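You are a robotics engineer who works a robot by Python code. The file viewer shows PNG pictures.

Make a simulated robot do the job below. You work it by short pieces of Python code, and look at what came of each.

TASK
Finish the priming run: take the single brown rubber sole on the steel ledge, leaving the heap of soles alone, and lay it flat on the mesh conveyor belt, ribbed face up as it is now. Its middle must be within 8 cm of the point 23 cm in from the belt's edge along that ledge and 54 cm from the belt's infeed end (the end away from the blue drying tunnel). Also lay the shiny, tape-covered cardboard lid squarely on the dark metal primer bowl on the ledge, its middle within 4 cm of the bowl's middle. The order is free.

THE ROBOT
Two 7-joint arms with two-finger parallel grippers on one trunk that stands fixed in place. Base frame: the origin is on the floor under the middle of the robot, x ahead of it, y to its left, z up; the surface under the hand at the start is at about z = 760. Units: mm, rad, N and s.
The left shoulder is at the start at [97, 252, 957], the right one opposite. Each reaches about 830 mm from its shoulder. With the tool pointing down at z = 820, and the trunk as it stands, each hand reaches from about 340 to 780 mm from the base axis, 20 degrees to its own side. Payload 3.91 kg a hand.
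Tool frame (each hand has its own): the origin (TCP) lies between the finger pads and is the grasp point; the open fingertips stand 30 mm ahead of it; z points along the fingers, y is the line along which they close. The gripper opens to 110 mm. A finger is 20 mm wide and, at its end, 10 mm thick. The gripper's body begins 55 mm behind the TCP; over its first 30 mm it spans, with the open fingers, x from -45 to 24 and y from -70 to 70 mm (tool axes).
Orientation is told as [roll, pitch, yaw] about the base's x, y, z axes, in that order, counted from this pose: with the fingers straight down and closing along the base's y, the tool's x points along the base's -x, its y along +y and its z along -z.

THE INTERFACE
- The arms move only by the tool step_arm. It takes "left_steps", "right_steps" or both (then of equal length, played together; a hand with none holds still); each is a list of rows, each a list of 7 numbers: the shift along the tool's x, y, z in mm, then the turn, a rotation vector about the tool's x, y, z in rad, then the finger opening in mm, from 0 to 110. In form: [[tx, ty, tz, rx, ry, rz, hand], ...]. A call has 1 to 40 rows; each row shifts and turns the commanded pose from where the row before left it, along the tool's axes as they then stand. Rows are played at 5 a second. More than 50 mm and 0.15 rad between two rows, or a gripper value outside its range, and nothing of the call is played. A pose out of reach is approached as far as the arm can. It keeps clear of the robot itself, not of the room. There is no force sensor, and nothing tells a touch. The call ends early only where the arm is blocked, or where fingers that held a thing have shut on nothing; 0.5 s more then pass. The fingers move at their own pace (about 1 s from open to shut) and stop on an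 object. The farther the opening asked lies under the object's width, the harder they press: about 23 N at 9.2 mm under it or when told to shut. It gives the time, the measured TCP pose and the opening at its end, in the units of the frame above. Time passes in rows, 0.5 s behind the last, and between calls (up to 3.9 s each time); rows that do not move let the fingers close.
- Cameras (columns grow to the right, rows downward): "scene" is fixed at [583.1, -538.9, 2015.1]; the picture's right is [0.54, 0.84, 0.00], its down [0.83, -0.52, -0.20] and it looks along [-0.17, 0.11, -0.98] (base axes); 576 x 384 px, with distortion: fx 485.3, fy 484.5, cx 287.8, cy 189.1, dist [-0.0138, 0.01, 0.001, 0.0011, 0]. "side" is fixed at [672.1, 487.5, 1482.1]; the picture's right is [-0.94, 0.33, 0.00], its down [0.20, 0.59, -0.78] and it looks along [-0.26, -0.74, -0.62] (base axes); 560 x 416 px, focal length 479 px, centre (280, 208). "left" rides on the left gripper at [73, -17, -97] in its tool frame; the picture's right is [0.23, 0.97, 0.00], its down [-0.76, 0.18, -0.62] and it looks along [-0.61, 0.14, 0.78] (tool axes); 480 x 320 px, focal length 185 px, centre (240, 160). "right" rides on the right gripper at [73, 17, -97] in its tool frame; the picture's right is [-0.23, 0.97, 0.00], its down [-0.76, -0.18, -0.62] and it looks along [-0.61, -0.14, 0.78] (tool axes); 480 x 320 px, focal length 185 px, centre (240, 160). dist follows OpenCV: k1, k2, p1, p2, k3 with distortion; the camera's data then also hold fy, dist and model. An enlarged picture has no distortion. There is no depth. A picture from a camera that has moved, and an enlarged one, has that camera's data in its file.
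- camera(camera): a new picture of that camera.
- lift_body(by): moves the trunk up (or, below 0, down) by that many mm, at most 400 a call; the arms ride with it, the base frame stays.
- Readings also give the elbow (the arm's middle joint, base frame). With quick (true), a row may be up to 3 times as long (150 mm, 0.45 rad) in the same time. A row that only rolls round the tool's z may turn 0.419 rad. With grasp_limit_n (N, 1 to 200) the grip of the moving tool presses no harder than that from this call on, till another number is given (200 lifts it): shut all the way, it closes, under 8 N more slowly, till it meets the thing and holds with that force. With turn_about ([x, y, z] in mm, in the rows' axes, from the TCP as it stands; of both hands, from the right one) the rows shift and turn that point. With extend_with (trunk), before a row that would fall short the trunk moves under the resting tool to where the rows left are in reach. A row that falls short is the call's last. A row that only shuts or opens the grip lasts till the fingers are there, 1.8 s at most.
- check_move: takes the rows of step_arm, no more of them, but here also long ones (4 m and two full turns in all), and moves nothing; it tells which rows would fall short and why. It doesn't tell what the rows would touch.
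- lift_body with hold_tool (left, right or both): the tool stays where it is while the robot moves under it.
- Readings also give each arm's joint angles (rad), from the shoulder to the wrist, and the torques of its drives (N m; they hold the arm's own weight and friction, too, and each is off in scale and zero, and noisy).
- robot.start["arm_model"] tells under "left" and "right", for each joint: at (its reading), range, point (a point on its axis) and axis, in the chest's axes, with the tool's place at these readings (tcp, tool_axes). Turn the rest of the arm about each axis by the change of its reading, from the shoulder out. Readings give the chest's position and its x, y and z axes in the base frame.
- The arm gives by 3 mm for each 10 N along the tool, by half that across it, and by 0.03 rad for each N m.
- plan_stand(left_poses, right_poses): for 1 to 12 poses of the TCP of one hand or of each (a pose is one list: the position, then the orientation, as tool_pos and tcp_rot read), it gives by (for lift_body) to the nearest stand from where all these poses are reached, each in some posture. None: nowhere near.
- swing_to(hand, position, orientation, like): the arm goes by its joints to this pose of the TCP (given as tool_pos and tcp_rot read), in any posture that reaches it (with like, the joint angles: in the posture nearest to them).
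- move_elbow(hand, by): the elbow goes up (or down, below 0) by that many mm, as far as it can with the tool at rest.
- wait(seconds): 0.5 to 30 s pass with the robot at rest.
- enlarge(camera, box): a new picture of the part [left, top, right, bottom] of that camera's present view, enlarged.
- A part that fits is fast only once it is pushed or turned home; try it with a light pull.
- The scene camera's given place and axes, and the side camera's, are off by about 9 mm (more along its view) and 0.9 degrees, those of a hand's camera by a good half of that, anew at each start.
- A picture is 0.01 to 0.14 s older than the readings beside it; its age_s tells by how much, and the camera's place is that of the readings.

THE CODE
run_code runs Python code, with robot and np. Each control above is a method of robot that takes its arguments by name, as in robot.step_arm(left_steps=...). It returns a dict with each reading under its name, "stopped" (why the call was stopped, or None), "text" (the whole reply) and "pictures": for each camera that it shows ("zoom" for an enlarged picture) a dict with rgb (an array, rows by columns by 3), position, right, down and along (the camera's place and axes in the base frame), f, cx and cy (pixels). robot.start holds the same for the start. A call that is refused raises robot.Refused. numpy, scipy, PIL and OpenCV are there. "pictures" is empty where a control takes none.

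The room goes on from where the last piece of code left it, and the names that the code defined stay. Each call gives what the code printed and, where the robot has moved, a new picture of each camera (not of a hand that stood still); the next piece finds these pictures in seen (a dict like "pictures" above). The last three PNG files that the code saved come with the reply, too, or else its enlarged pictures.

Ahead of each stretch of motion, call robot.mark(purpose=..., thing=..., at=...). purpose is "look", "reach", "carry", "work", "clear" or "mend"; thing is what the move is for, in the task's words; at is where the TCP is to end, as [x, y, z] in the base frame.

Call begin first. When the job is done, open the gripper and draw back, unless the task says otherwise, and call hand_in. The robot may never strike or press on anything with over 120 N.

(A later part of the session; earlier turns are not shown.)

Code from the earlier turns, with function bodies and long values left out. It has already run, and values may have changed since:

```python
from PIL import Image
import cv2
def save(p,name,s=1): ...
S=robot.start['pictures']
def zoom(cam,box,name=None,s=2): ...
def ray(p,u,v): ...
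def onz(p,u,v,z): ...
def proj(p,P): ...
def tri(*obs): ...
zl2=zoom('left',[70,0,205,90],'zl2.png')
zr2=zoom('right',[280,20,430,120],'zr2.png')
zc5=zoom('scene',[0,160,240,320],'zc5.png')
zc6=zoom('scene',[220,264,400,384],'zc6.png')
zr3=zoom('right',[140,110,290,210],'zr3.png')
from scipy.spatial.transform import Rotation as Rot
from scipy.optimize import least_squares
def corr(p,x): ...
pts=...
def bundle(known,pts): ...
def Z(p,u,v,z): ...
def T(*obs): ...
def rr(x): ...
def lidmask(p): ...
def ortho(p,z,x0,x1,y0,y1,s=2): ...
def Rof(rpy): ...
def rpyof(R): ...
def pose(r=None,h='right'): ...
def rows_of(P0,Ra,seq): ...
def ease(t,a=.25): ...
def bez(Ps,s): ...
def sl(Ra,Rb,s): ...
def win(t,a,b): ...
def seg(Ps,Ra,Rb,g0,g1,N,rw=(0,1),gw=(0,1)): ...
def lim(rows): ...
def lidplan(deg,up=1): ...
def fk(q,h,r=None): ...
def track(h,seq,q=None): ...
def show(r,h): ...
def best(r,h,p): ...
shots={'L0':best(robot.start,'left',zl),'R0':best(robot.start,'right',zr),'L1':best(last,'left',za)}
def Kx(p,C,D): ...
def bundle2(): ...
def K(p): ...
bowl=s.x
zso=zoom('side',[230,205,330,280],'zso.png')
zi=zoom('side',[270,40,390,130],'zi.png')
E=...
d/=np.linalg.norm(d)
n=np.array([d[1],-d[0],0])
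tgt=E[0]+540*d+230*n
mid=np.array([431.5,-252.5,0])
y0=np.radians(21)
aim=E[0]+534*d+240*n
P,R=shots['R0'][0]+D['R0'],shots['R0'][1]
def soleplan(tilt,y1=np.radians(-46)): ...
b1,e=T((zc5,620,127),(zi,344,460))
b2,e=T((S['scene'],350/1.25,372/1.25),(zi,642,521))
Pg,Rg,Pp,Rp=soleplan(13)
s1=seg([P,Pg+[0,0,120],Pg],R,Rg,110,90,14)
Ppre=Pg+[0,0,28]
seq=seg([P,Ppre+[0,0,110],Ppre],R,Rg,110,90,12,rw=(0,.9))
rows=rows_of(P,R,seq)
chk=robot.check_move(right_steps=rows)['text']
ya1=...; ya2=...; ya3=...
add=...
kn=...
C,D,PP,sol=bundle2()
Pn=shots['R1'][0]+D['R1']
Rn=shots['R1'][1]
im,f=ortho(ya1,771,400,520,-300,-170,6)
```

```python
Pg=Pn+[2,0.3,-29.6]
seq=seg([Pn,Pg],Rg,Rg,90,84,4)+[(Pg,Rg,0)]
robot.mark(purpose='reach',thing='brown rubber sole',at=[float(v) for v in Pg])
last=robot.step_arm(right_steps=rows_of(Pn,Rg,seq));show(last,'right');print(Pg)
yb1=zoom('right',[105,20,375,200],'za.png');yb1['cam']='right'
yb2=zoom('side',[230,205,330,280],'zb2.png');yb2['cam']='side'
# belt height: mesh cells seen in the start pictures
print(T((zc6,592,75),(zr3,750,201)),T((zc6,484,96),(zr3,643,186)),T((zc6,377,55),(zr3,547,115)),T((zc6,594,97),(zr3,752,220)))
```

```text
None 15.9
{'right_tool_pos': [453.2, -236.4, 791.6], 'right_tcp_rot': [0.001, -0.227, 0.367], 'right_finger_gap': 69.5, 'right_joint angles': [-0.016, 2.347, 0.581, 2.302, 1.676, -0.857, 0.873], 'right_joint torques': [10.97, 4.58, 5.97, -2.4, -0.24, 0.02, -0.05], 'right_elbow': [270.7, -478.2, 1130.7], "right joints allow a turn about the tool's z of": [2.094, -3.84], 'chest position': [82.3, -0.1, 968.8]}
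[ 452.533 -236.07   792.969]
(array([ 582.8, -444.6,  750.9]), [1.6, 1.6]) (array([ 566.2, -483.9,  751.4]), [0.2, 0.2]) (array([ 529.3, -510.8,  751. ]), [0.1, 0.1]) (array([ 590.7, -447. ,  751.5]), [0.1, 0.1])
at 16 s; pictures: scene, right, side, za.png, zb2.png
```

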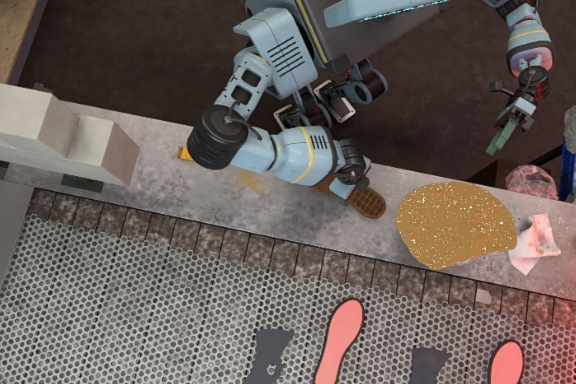

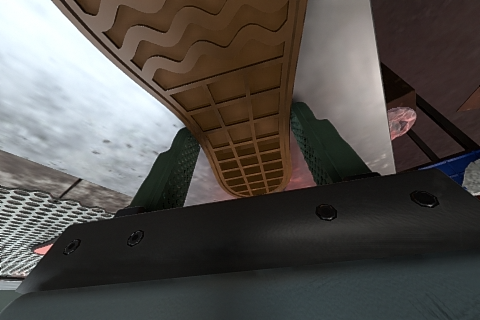

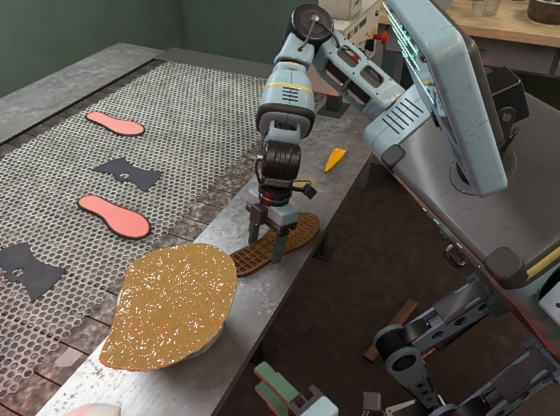

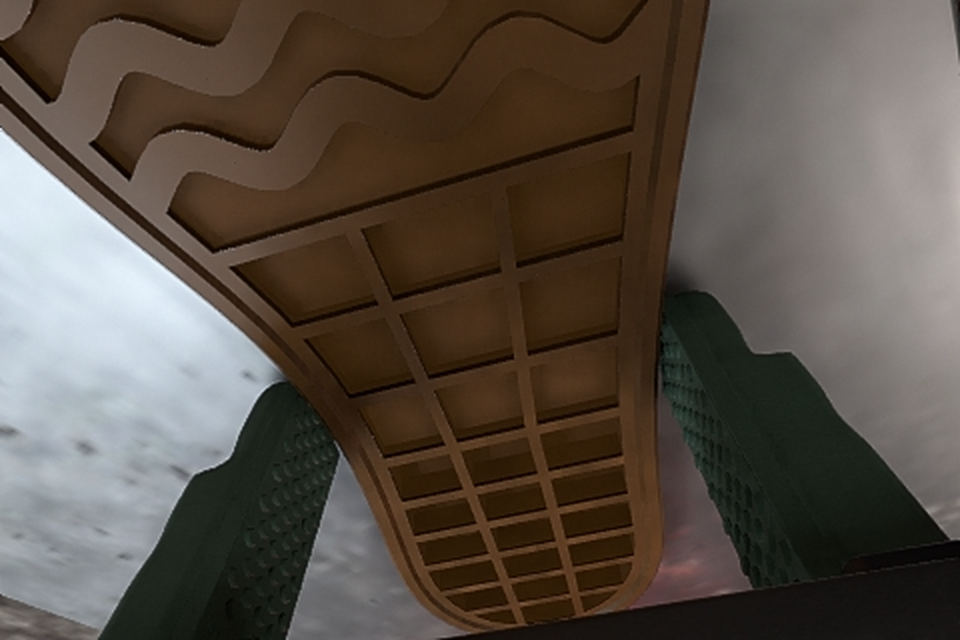

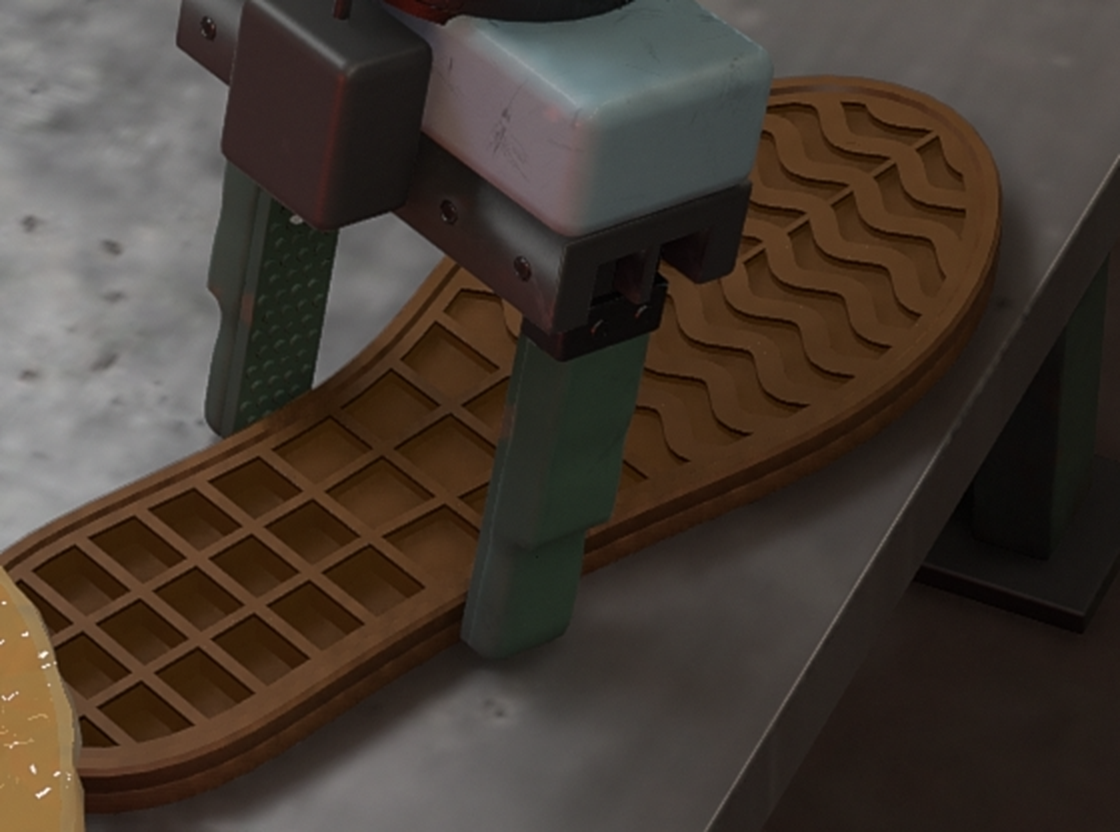

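```python
y1=np.radians(-46);Rz=Rot.from_euler('z',y1-y0).as_matrix()
Pp=np.r_[aim[:2],0]+Rz@(Pg-mid)+[0,0,-8.5]
Pl=Pg+[0,-4,35]
seq=seg([Pg,Pg+[0,0,20],Pl],Rg,Rg,0,0,5)
robot.mark(purpose='carry',thing='brown rubber sole',at=[float(v) for v in Pp])
last=robot.step_arm(right_steps=rows_of(Pg,Rg,seq));show(last,'right');print(Pl,Pp)
yc1=zoom('right',[105,20,375,200],'za.png');yc1['cam']='right'
yc2=zoom('side',[225,195,335,277],'zb2.png');yc2['cam']='side'
yc3=zoom('left',[210,0,330,80],'zb3.png');yc3['cam']='left'
```

```text
None 17.3
{'right_tool_pos': [451.7, -239.4, 826.9], 'right_tcp_rot': [0.002, -0.228, 0.367], 'right_finger_gap': 69.5, 'right_joint angles': [0.07, 2.313, 0.613, 2.29, 1.794, -0.935, 0.785], 'right_joint torques': [11.02, 6.07, 6.83, -3.43, -0.35, 0.03, -0.02], 'right_elbow': [247.9, -483.7, 1141.6], "right joints allow a turn about the tool's z of": [2.269, -3.84], 'chest position': [82.4, -0.2, 968.8]}
[ 452.533 -240.07   827.969] [ 562.644 -733.915  784.469]
at 17 s; pictures: scene, right, side, za.png, zb2.png, zb3.png
```

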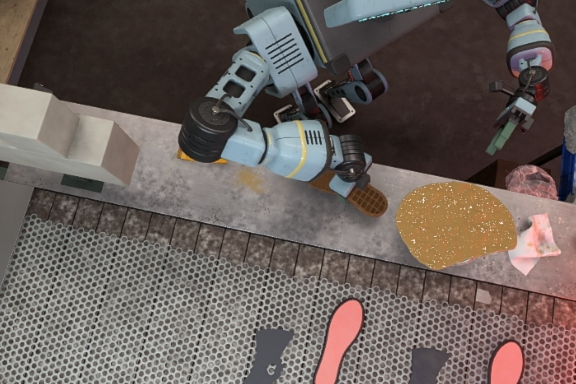

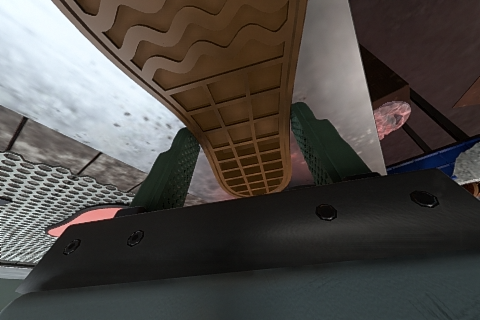

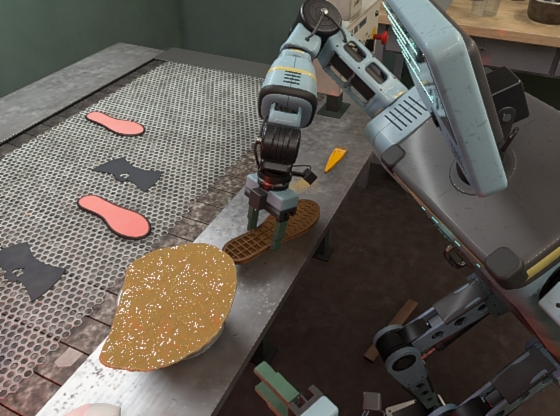

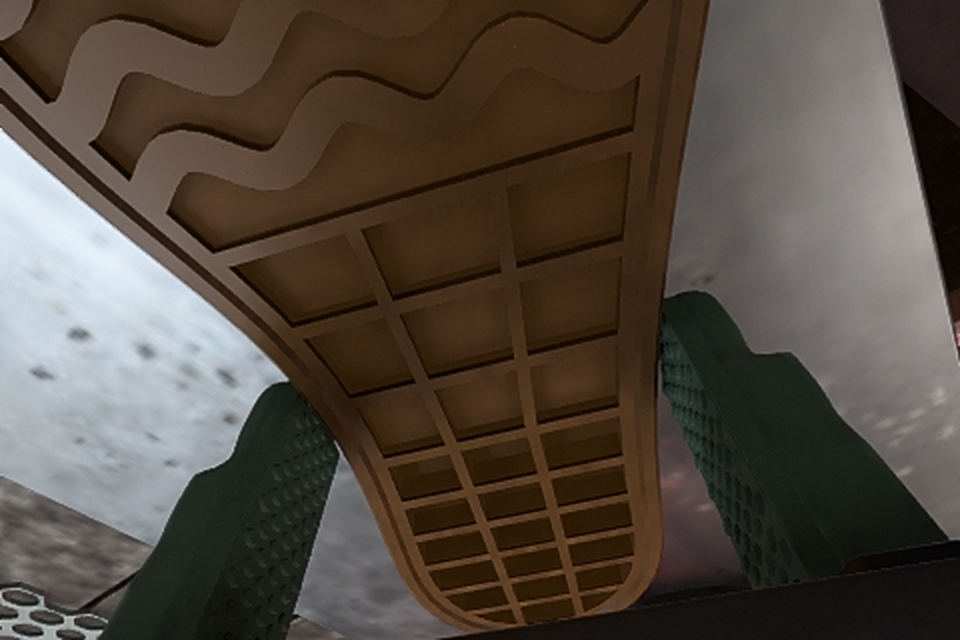

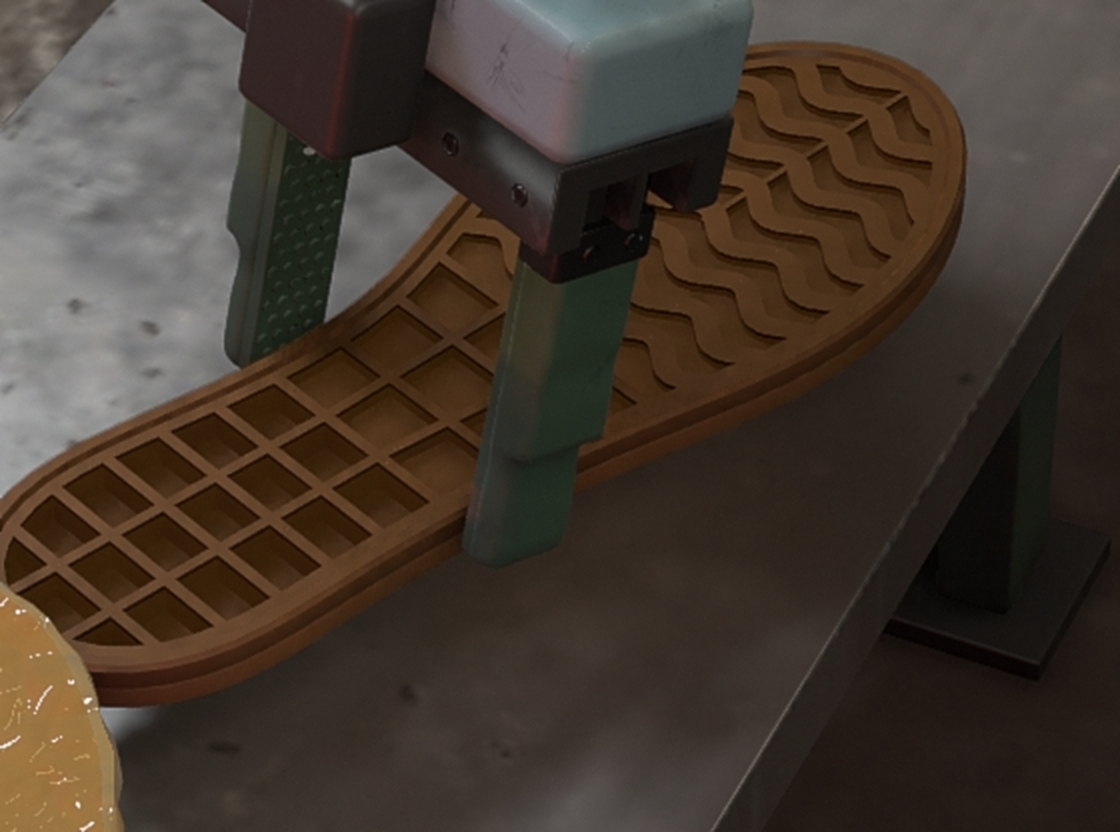

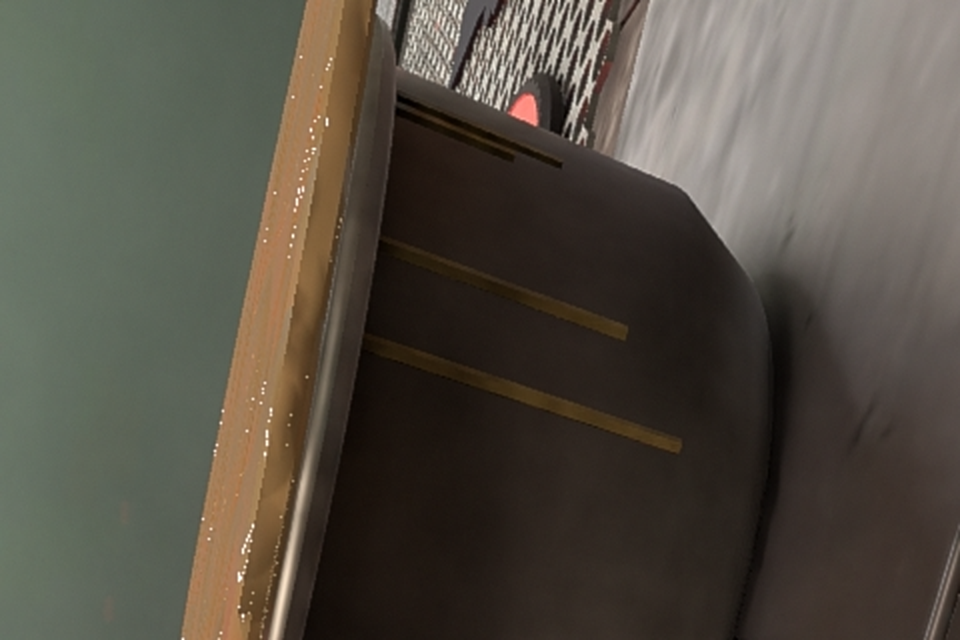

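```python
Rp=Rz@Rg
seq=seg([Pl,Pl+[10,-90,25],[575,-480,855],Pp+[0,0,75],Pp+[0,0,40],Pp],Rg,Rp,0,0,22,rw=(0,.8))
rows=rows_of(Pl,Rg,seq);print(lim(rows))
tr=track('right',seq)
heel=Rg.T@(np.array([553,-203,760])-Pg)
for (p,Q,g),(q,J,e) in list(zip(seq,tr))[::2]: print(p.round(),J[3].round(),round(np.linalg.norm(J[3][:2]-b2[:2])),'heel-bowl',round(np.linalg.norm((p+Q@heel)[:2]-bowl[:2])-100),round(e,1))
chk=robot.check_move(right_steps=rows)['text'];print(chk)
if 'every row' in chk and lim(rows)[1]<50:
    robot.mark(purpose='carry',thing='brown rubber sole',at=[float(v) for v in Pp])
    last=robot.step_arm(right_steps=rows);show(last,'right');print(Pp,rpyof(Rp))
    yd1=zoom('right',[105,20,375,200],'za.png');yd1['cam']='right'
    c=proj(K(S['side']),aim);yd2=zoom('side',[int(c[0]-50),int(c[1]-40),int(c[0]+50),int(c[1]+35)],'zb2.png');yd2['cam']='side'
    yd3=zoom('scene',[110,240,326,384],'zb3.png');yd3['cam']='scene'
```

```text
(22, np.float64(47.8), np.float64(0.089))
[ 453. -243.  829.] [ 249. -487. 1140.] 203 heel-bowl 53 0.0
[ 457. -264.  834.] [ 237. -498. 1135.] 186 heel-bowl 71 0.0
[ 474. -314.  841.] [ 215. -518. 1121.] 157 heel-bowl 120 0.0
[ 502. -396.  848.] [ 195. -539. 1099.] 128 heel-bowl 209 0.0
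[ 528. -487.  850.] [ 190. -548. 1082.] 118 heel-bowl 315 0.0
[ 547. -576.  848.] [ 202. -547. 1073.] 127 heel-bowl 420 0.0
[ 558. -651.  841.] [ 228. -541. 1064.] 152 heel-bowl 511 0.0
[ 562. -703.  828.] [ 259. -531. 1046.] 182 heel-bowl 575 0.0
[ 563. -728.  810.] [ 279. -525. 1025.] 203 heel-bowl 605 0.0
[ 563. -734.  794.] [ 284. -524. 1014.] 207 heel-bowl 611 0.0
[ 563. -734.  786.] [ 285. -524. 1011.] 208 heel-bowl 611 0.0
every row is in reach
None 22.1
{'right_tool_pos': [564.1, -734.3, 784.2], 'right_tcp_rot': [0.001, -0.232, -0.8], 'right_finger_gap': 69.5, 'right_joint angles': [-0.51, 2.149, 0.548, 0.618, 2.201, -1.161, 0.264], 'right_joint torques': [14.76, 7.04, 3.79, -4.88, -0.42, 0.25, 0.05], 'right_elbow': [286.9, -520.8, 1007.6], "right joints allow a turn about the tool's z of": [2.793, -3.316], 'chest position': [82.3, -0.1, 968.8]}
[ 562.644 -733.915  784.469] [ 0.    -0.227 -0.803]
at 22 s; pictures: scene, right, side, za.png, zb2.png, zb3.png
```

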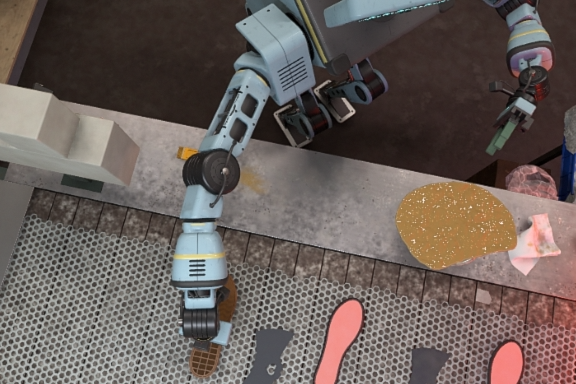

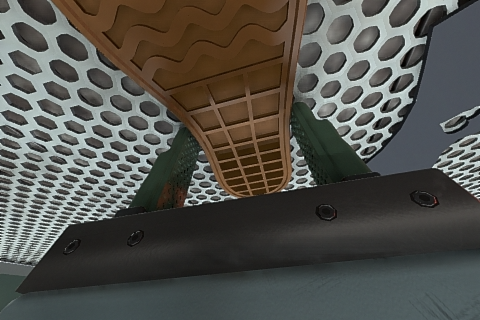

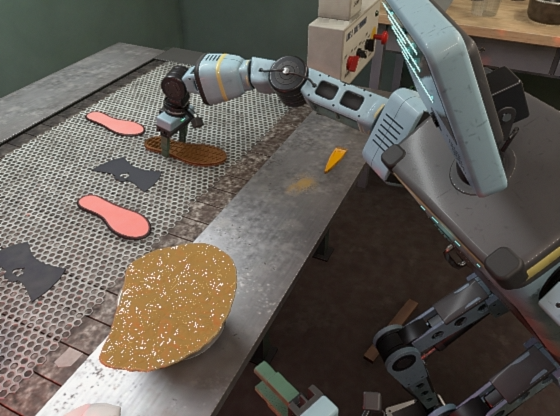

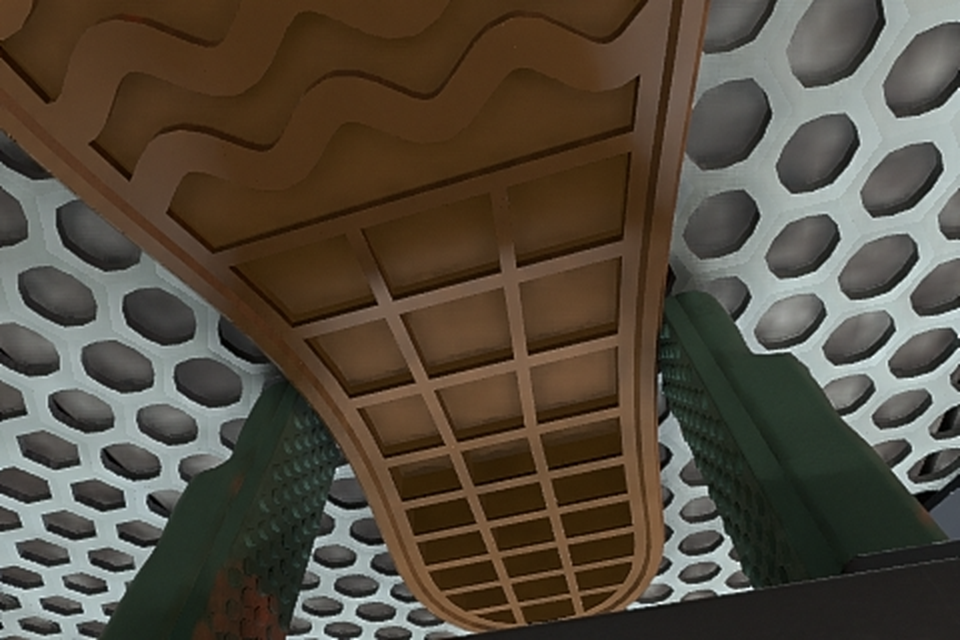

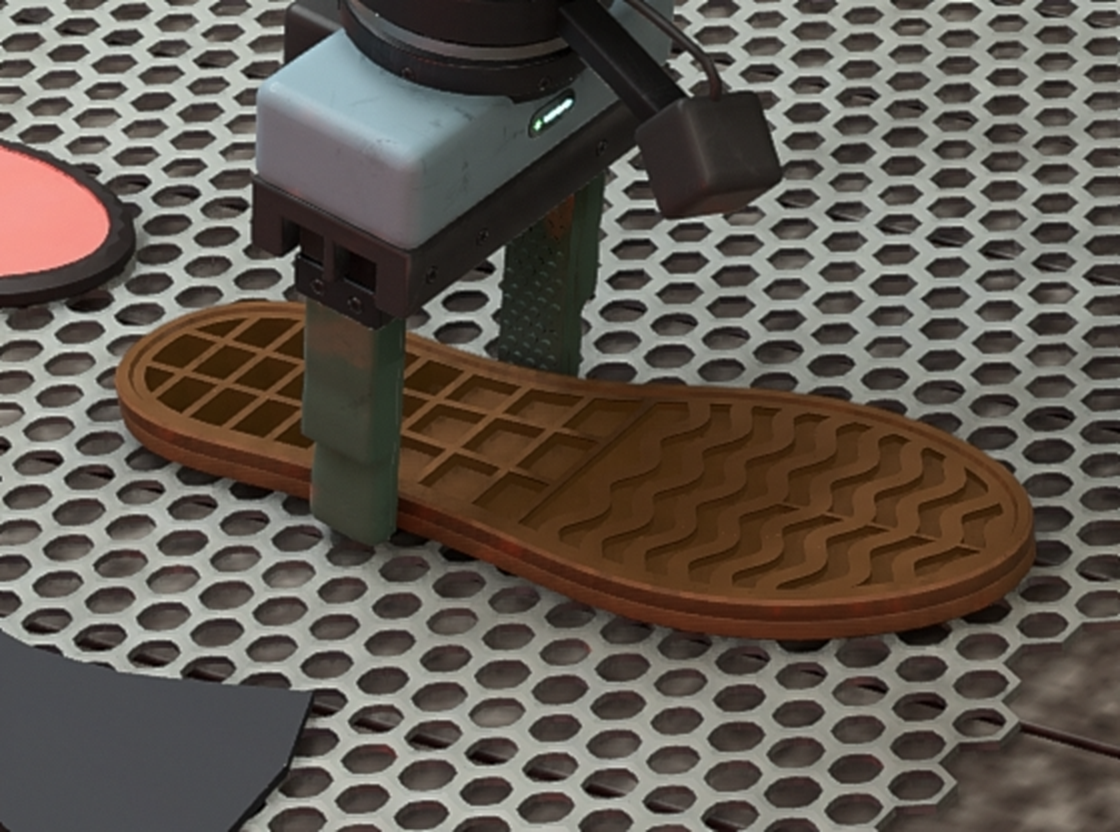

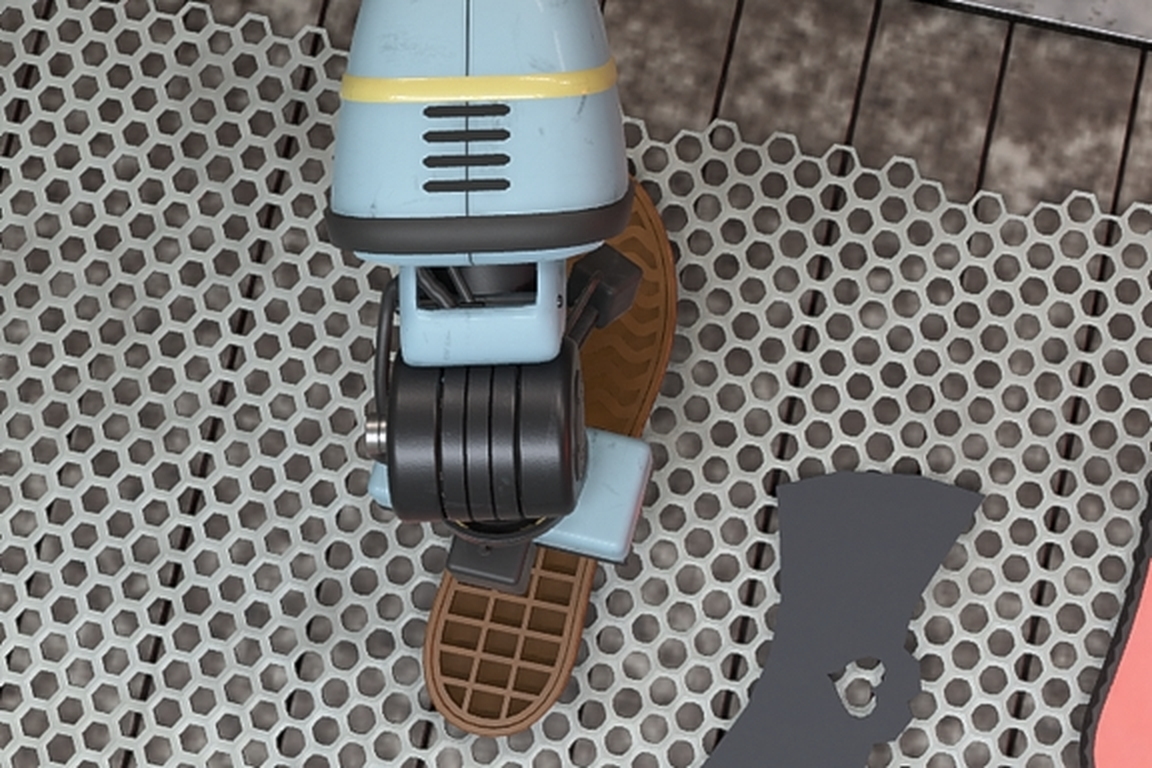

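```python
shots['R2']=best(last,'right',yd1);yd1['shot']='R2';D['R2']=np.zeros(3);print(shots['R2'][0])
def samp(p,P):
    uv=proj(K(p),P.reshape(-1,3)).reshape(2,*P.shape[:2]).astype(np.float32)-.5
    return cv2.remap(cv2.cvtColor(p['rgb'],cv2.COLOR_RGB2GRAY),uv[0],uv[1],cv2.INTER_LINEAR)
def grid(d0,d1,n0,n1,z):
    A,B=np.meshgrid(np.arange(d0,d1,.5),np.arange(n0,n1,.5));P=E[0]+A[...,None]*d+B[...,None]*n;P[...,2]=z;return P
ref=zoom('scene',[140,270,290,370]);ref['cam']='scene'
ye=dict(seen['right']);ye['cam']='right';ye['shot']='R2'
for z in (746,749,752,755):
    out=[]
    for (d0,d1),rf in (((590,630),ref),((420,470),S['scene'])):
        t=samp(ye,grid(d0,d1,225,262,z));im=samp(rf,grid(d0-8,d1+8,217,270,z))
        m_=cv2.matchTemplate(im,t,cv2.TM_CCOEFF_NORMED);_,v,_,l=cv2.minMaxLoc(m_);out.append((round(v,2),l[0]/2-8,l[1]/2-8))
    print(z,out)
print('sole bottom',shots['R2'][0][2]-(Pg[2]-1-760))
```

```text
[ 564.835 -734.087  784.621]
746 [(0.87, -2.5, -3.5), (0.84, 4.0, -3.5)]
749 [(0.92, -1.0, -2.5), (0.87, 1.5, -2.0)]
752 [(0.94, 1.0, -1.0), (0.87, -1.5, -0.5)]
755 [(0.88, 2.5, 0.5), (0.84, -4.0, 1.0)]
sole bottom 752.6516341903585
at 22 s; pictures: 095_zoom.png
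```

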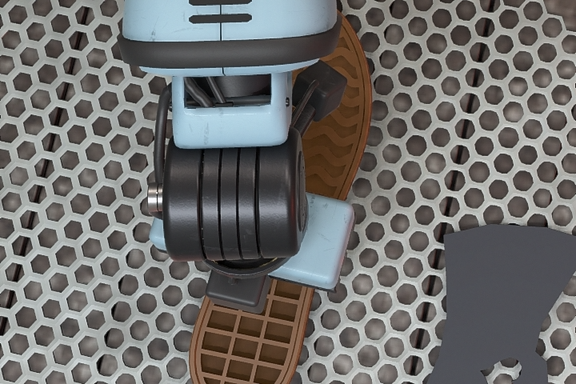

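```python
Pd=Pp+[0,0,-1.8]
Pu=Pd+[-35,75,150]
r1=rows_of(Pp,Rp,[(Pd,Rp,0)])
seq=[(Pd,Rp,98)]+seg([Pd,Pd+[-5,5,85],Pu],Rp,Rp,98,98,8)
r2=rows_of(Pd,Rp,seq)
print(lim(r2),[J[3].round() for q,J,e in track('right',seq)[::4]])
chk=robot.check_move(right_steps=r1+r2)['text'];print(chk)
if 'every row' in chk:
    robot.mark(purpose='carry',thing='brown rubber sole',at=[float(v) for v in Pd])
    last=robot.step_arm(right_steps=r1);show(last,'right')
    robot.mark(purpose='clear',thing='brown rubber sole',at=[float(v) for v in Pu])
    last=robot.step_arm(right_steps=r2);show(last,'right')
    yf1=zoom('scene',[110,240,326,384],'zb3.png');yf1['cam']='scene'
    yf2=zoom('side',[135,112,240,190],'zb2.png');yf2['cam']='side'
    im,f=ortho(yf2,760.5,400,680,-850,-570,3)
    cv2.circle(im,f(tgt),240,(255,0,0),1);cv2.circle(im,f(tgt),4,(255,0,0),-1);Image.fromarray(im).save('o2.png')
```

```text
(9, np.float64(30.5), np.float64(0.0)) [array([ 285., -524., 1009.]), array([ 253., -531., 1057.]), array([ 204., -537., 1095.])]
every row is in reach
None 22.6
{'right_tool_pos': [563.6, -733.1, 783.2], 'right_tcp_rot': [0.003, -0.23, -0.8], 'right_finger_gap': 69.5, 'right_joint angles': [-0.517, 2.149, 0.552, 0.613, 2.204, -1.161, 0.26], 'right_joint torques': [13.66, 5.92, 3.16, -3.62, -0.41, 0.49, 0.15], 'right_elbow': [287.2, -522.0, 1008.2], "right joints allow a turn about the tool's z of": [2.793, -3.316], 'chest position': [82.2, 0.0, 968.8]}
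None 25.2
{'right_tool_pos': [528.1, -662.0, 931.2], 'right_tcp_rot': [0.001, -0.232, -0.804], 'right_finger_gap': 98.3, 'right_joint angles': [0.176, 2.089, 0.34, 1.131, 1.939, -1.396, 0.59], 'right_joint torques': [10.23, 15.34, 6.77, -3.5, -0.29, 0.03, -0.05], 'right_elbow': [202.2, -533.6, 1099.3], "right joints allow a turn about the tool's z of": [2.793, -3.491], 'chest position': [82.2, -0.1, 969.3]}
at 25 s; pictures: scene, right, side, zb3.png, zb2.png, o2.png
```

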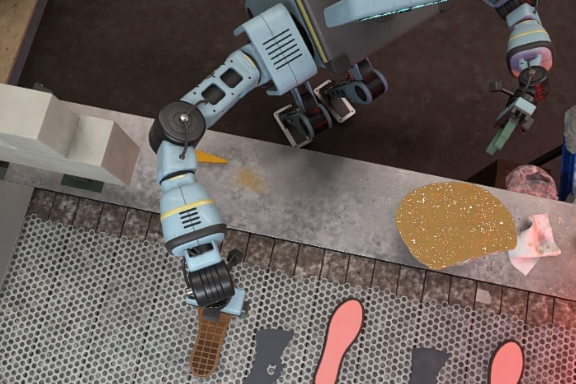

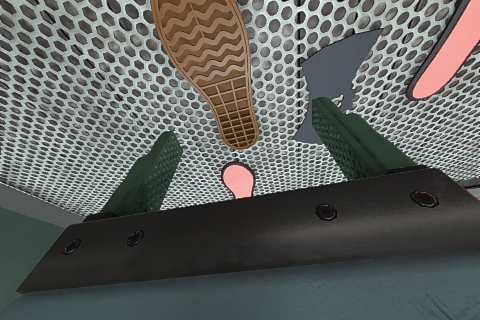

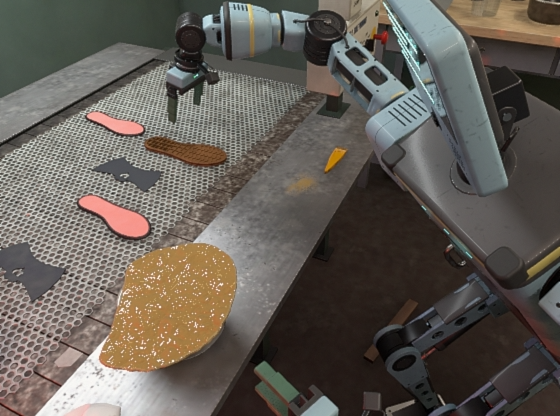

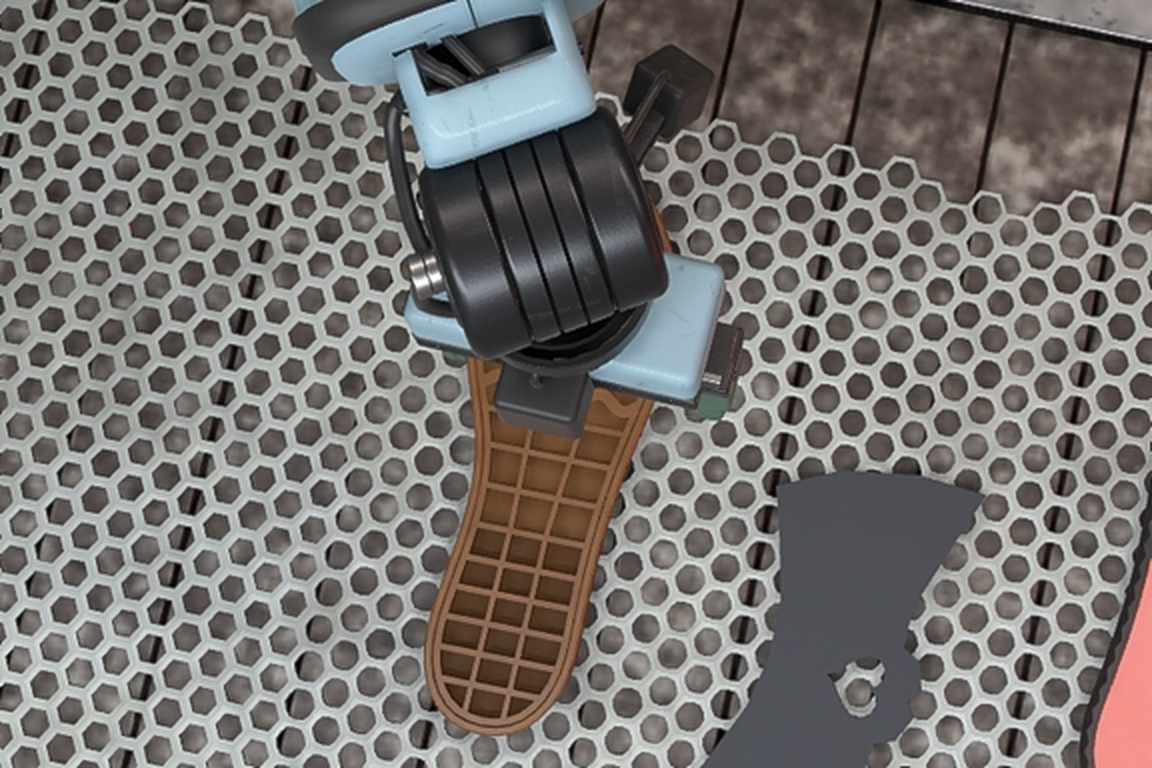

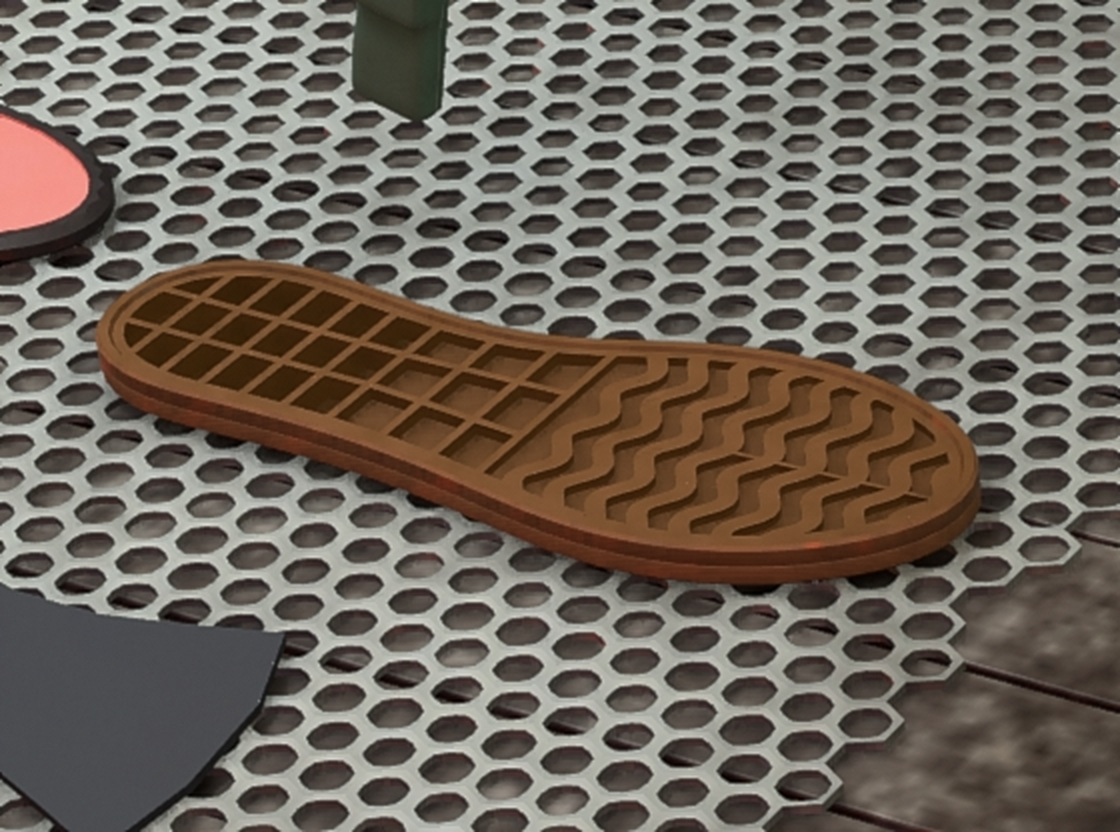

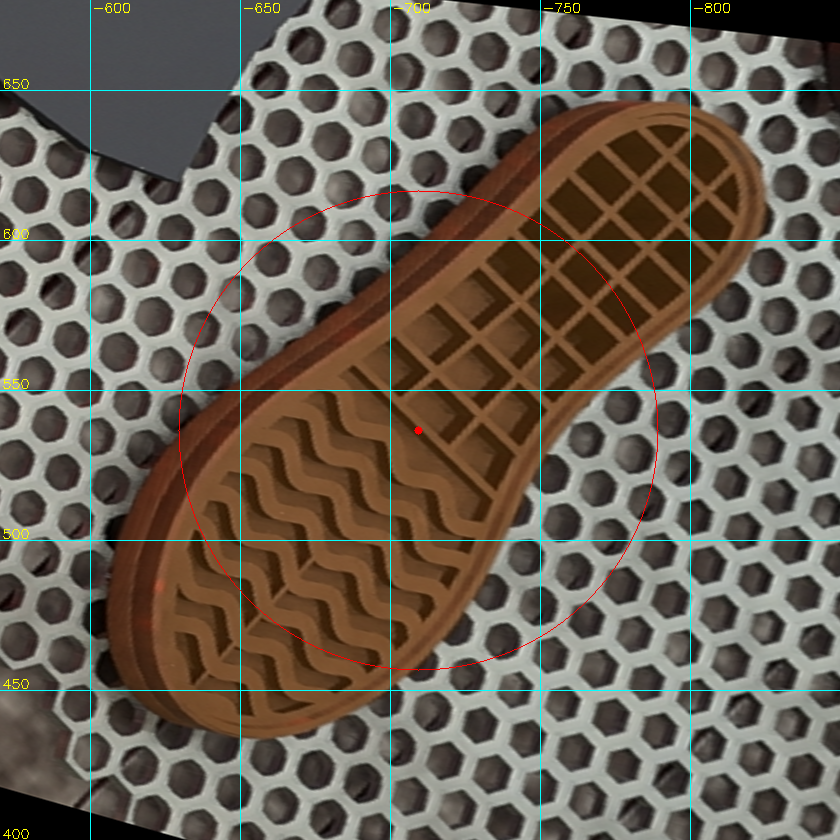

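```python
m_=(np.array([634,-816,760])+np.array([444,-628,760]))/2
print('sole from infeed',(m_-E[0])@d,'in from edge',(m_-E[0])@n,'off',np.linalg.norm((m_-tgt)[:2]))
q=zoom('scene',[360,160,540,280],'zb3.png');q['cam']='scene'
bowl=least_squares(rr,[680,-100,840,90]).x
W=np.array([onz(K(q),a,b,849) for a,b in lidmask(q)]);M=cv2.moments(W[:,:2].astype(np.float32));c=np.array([M['m10']/M['m00'],M['m01']/M['m00']]);print('lid off',np.linalg.norm(c-bowl[:2]))
print('rim radius now',np.linalg.norm(Z(q,660,660,bowl[2])[:2]-bowl[:2]),bowl[3])
q=zoom('side',[270,10,410,115],'zi.png')
```

```text
sole from infeed 533.061244796299 in from edge 240.5117645388142 off 12.595376830264312
lid off 10.217082769428472
rim radius now 97.42754388468703 94.88172511147692
at 25 s; pictures: zb3.png, zi.png
```

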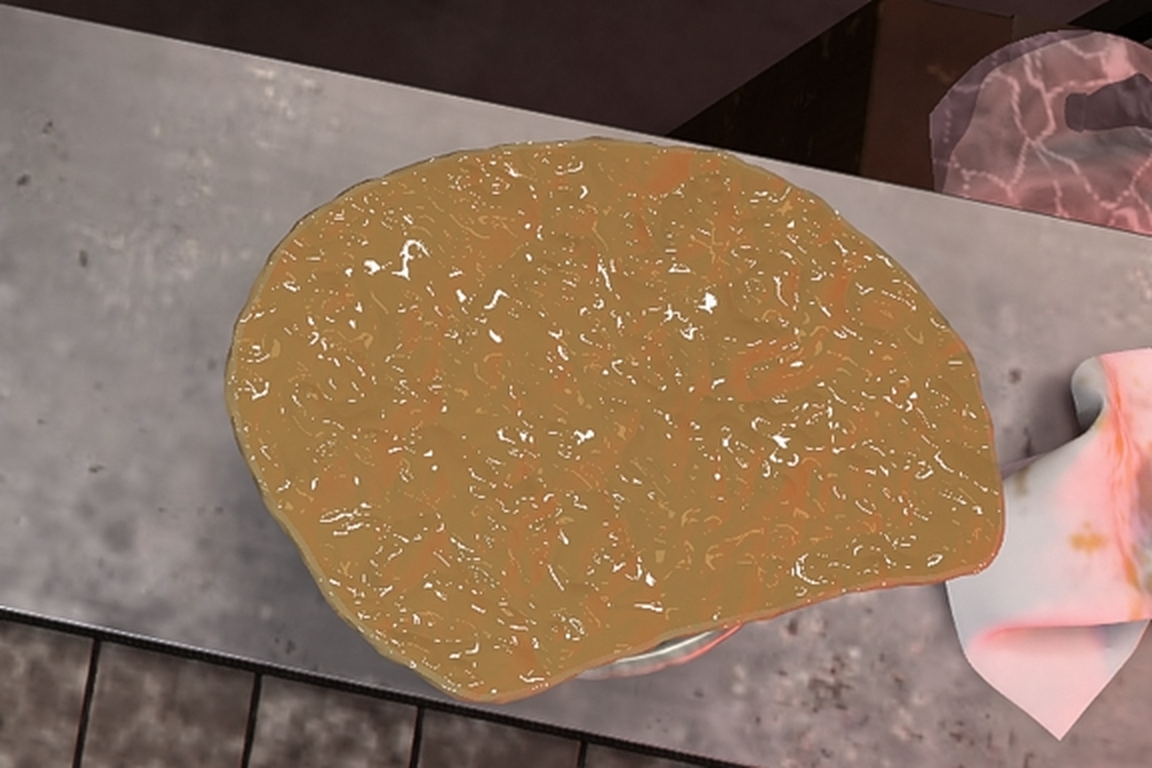

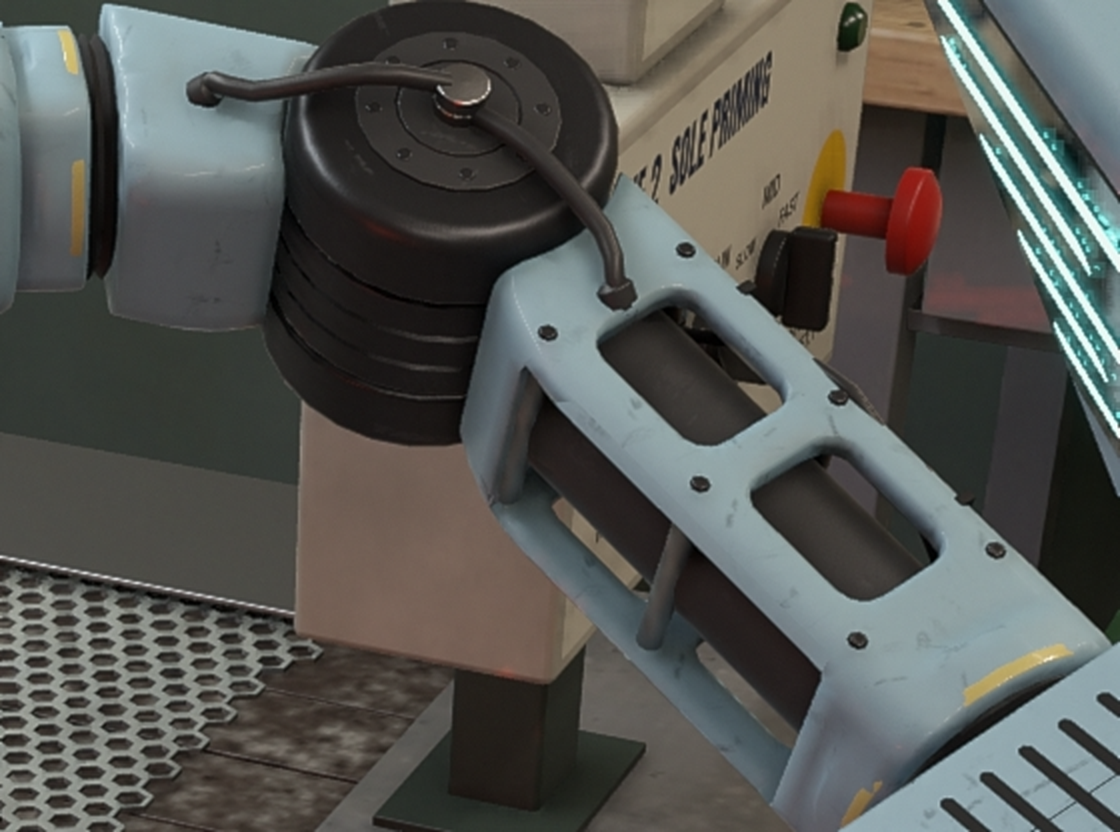

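Request:
hand_in()

```text
Handed in.
```

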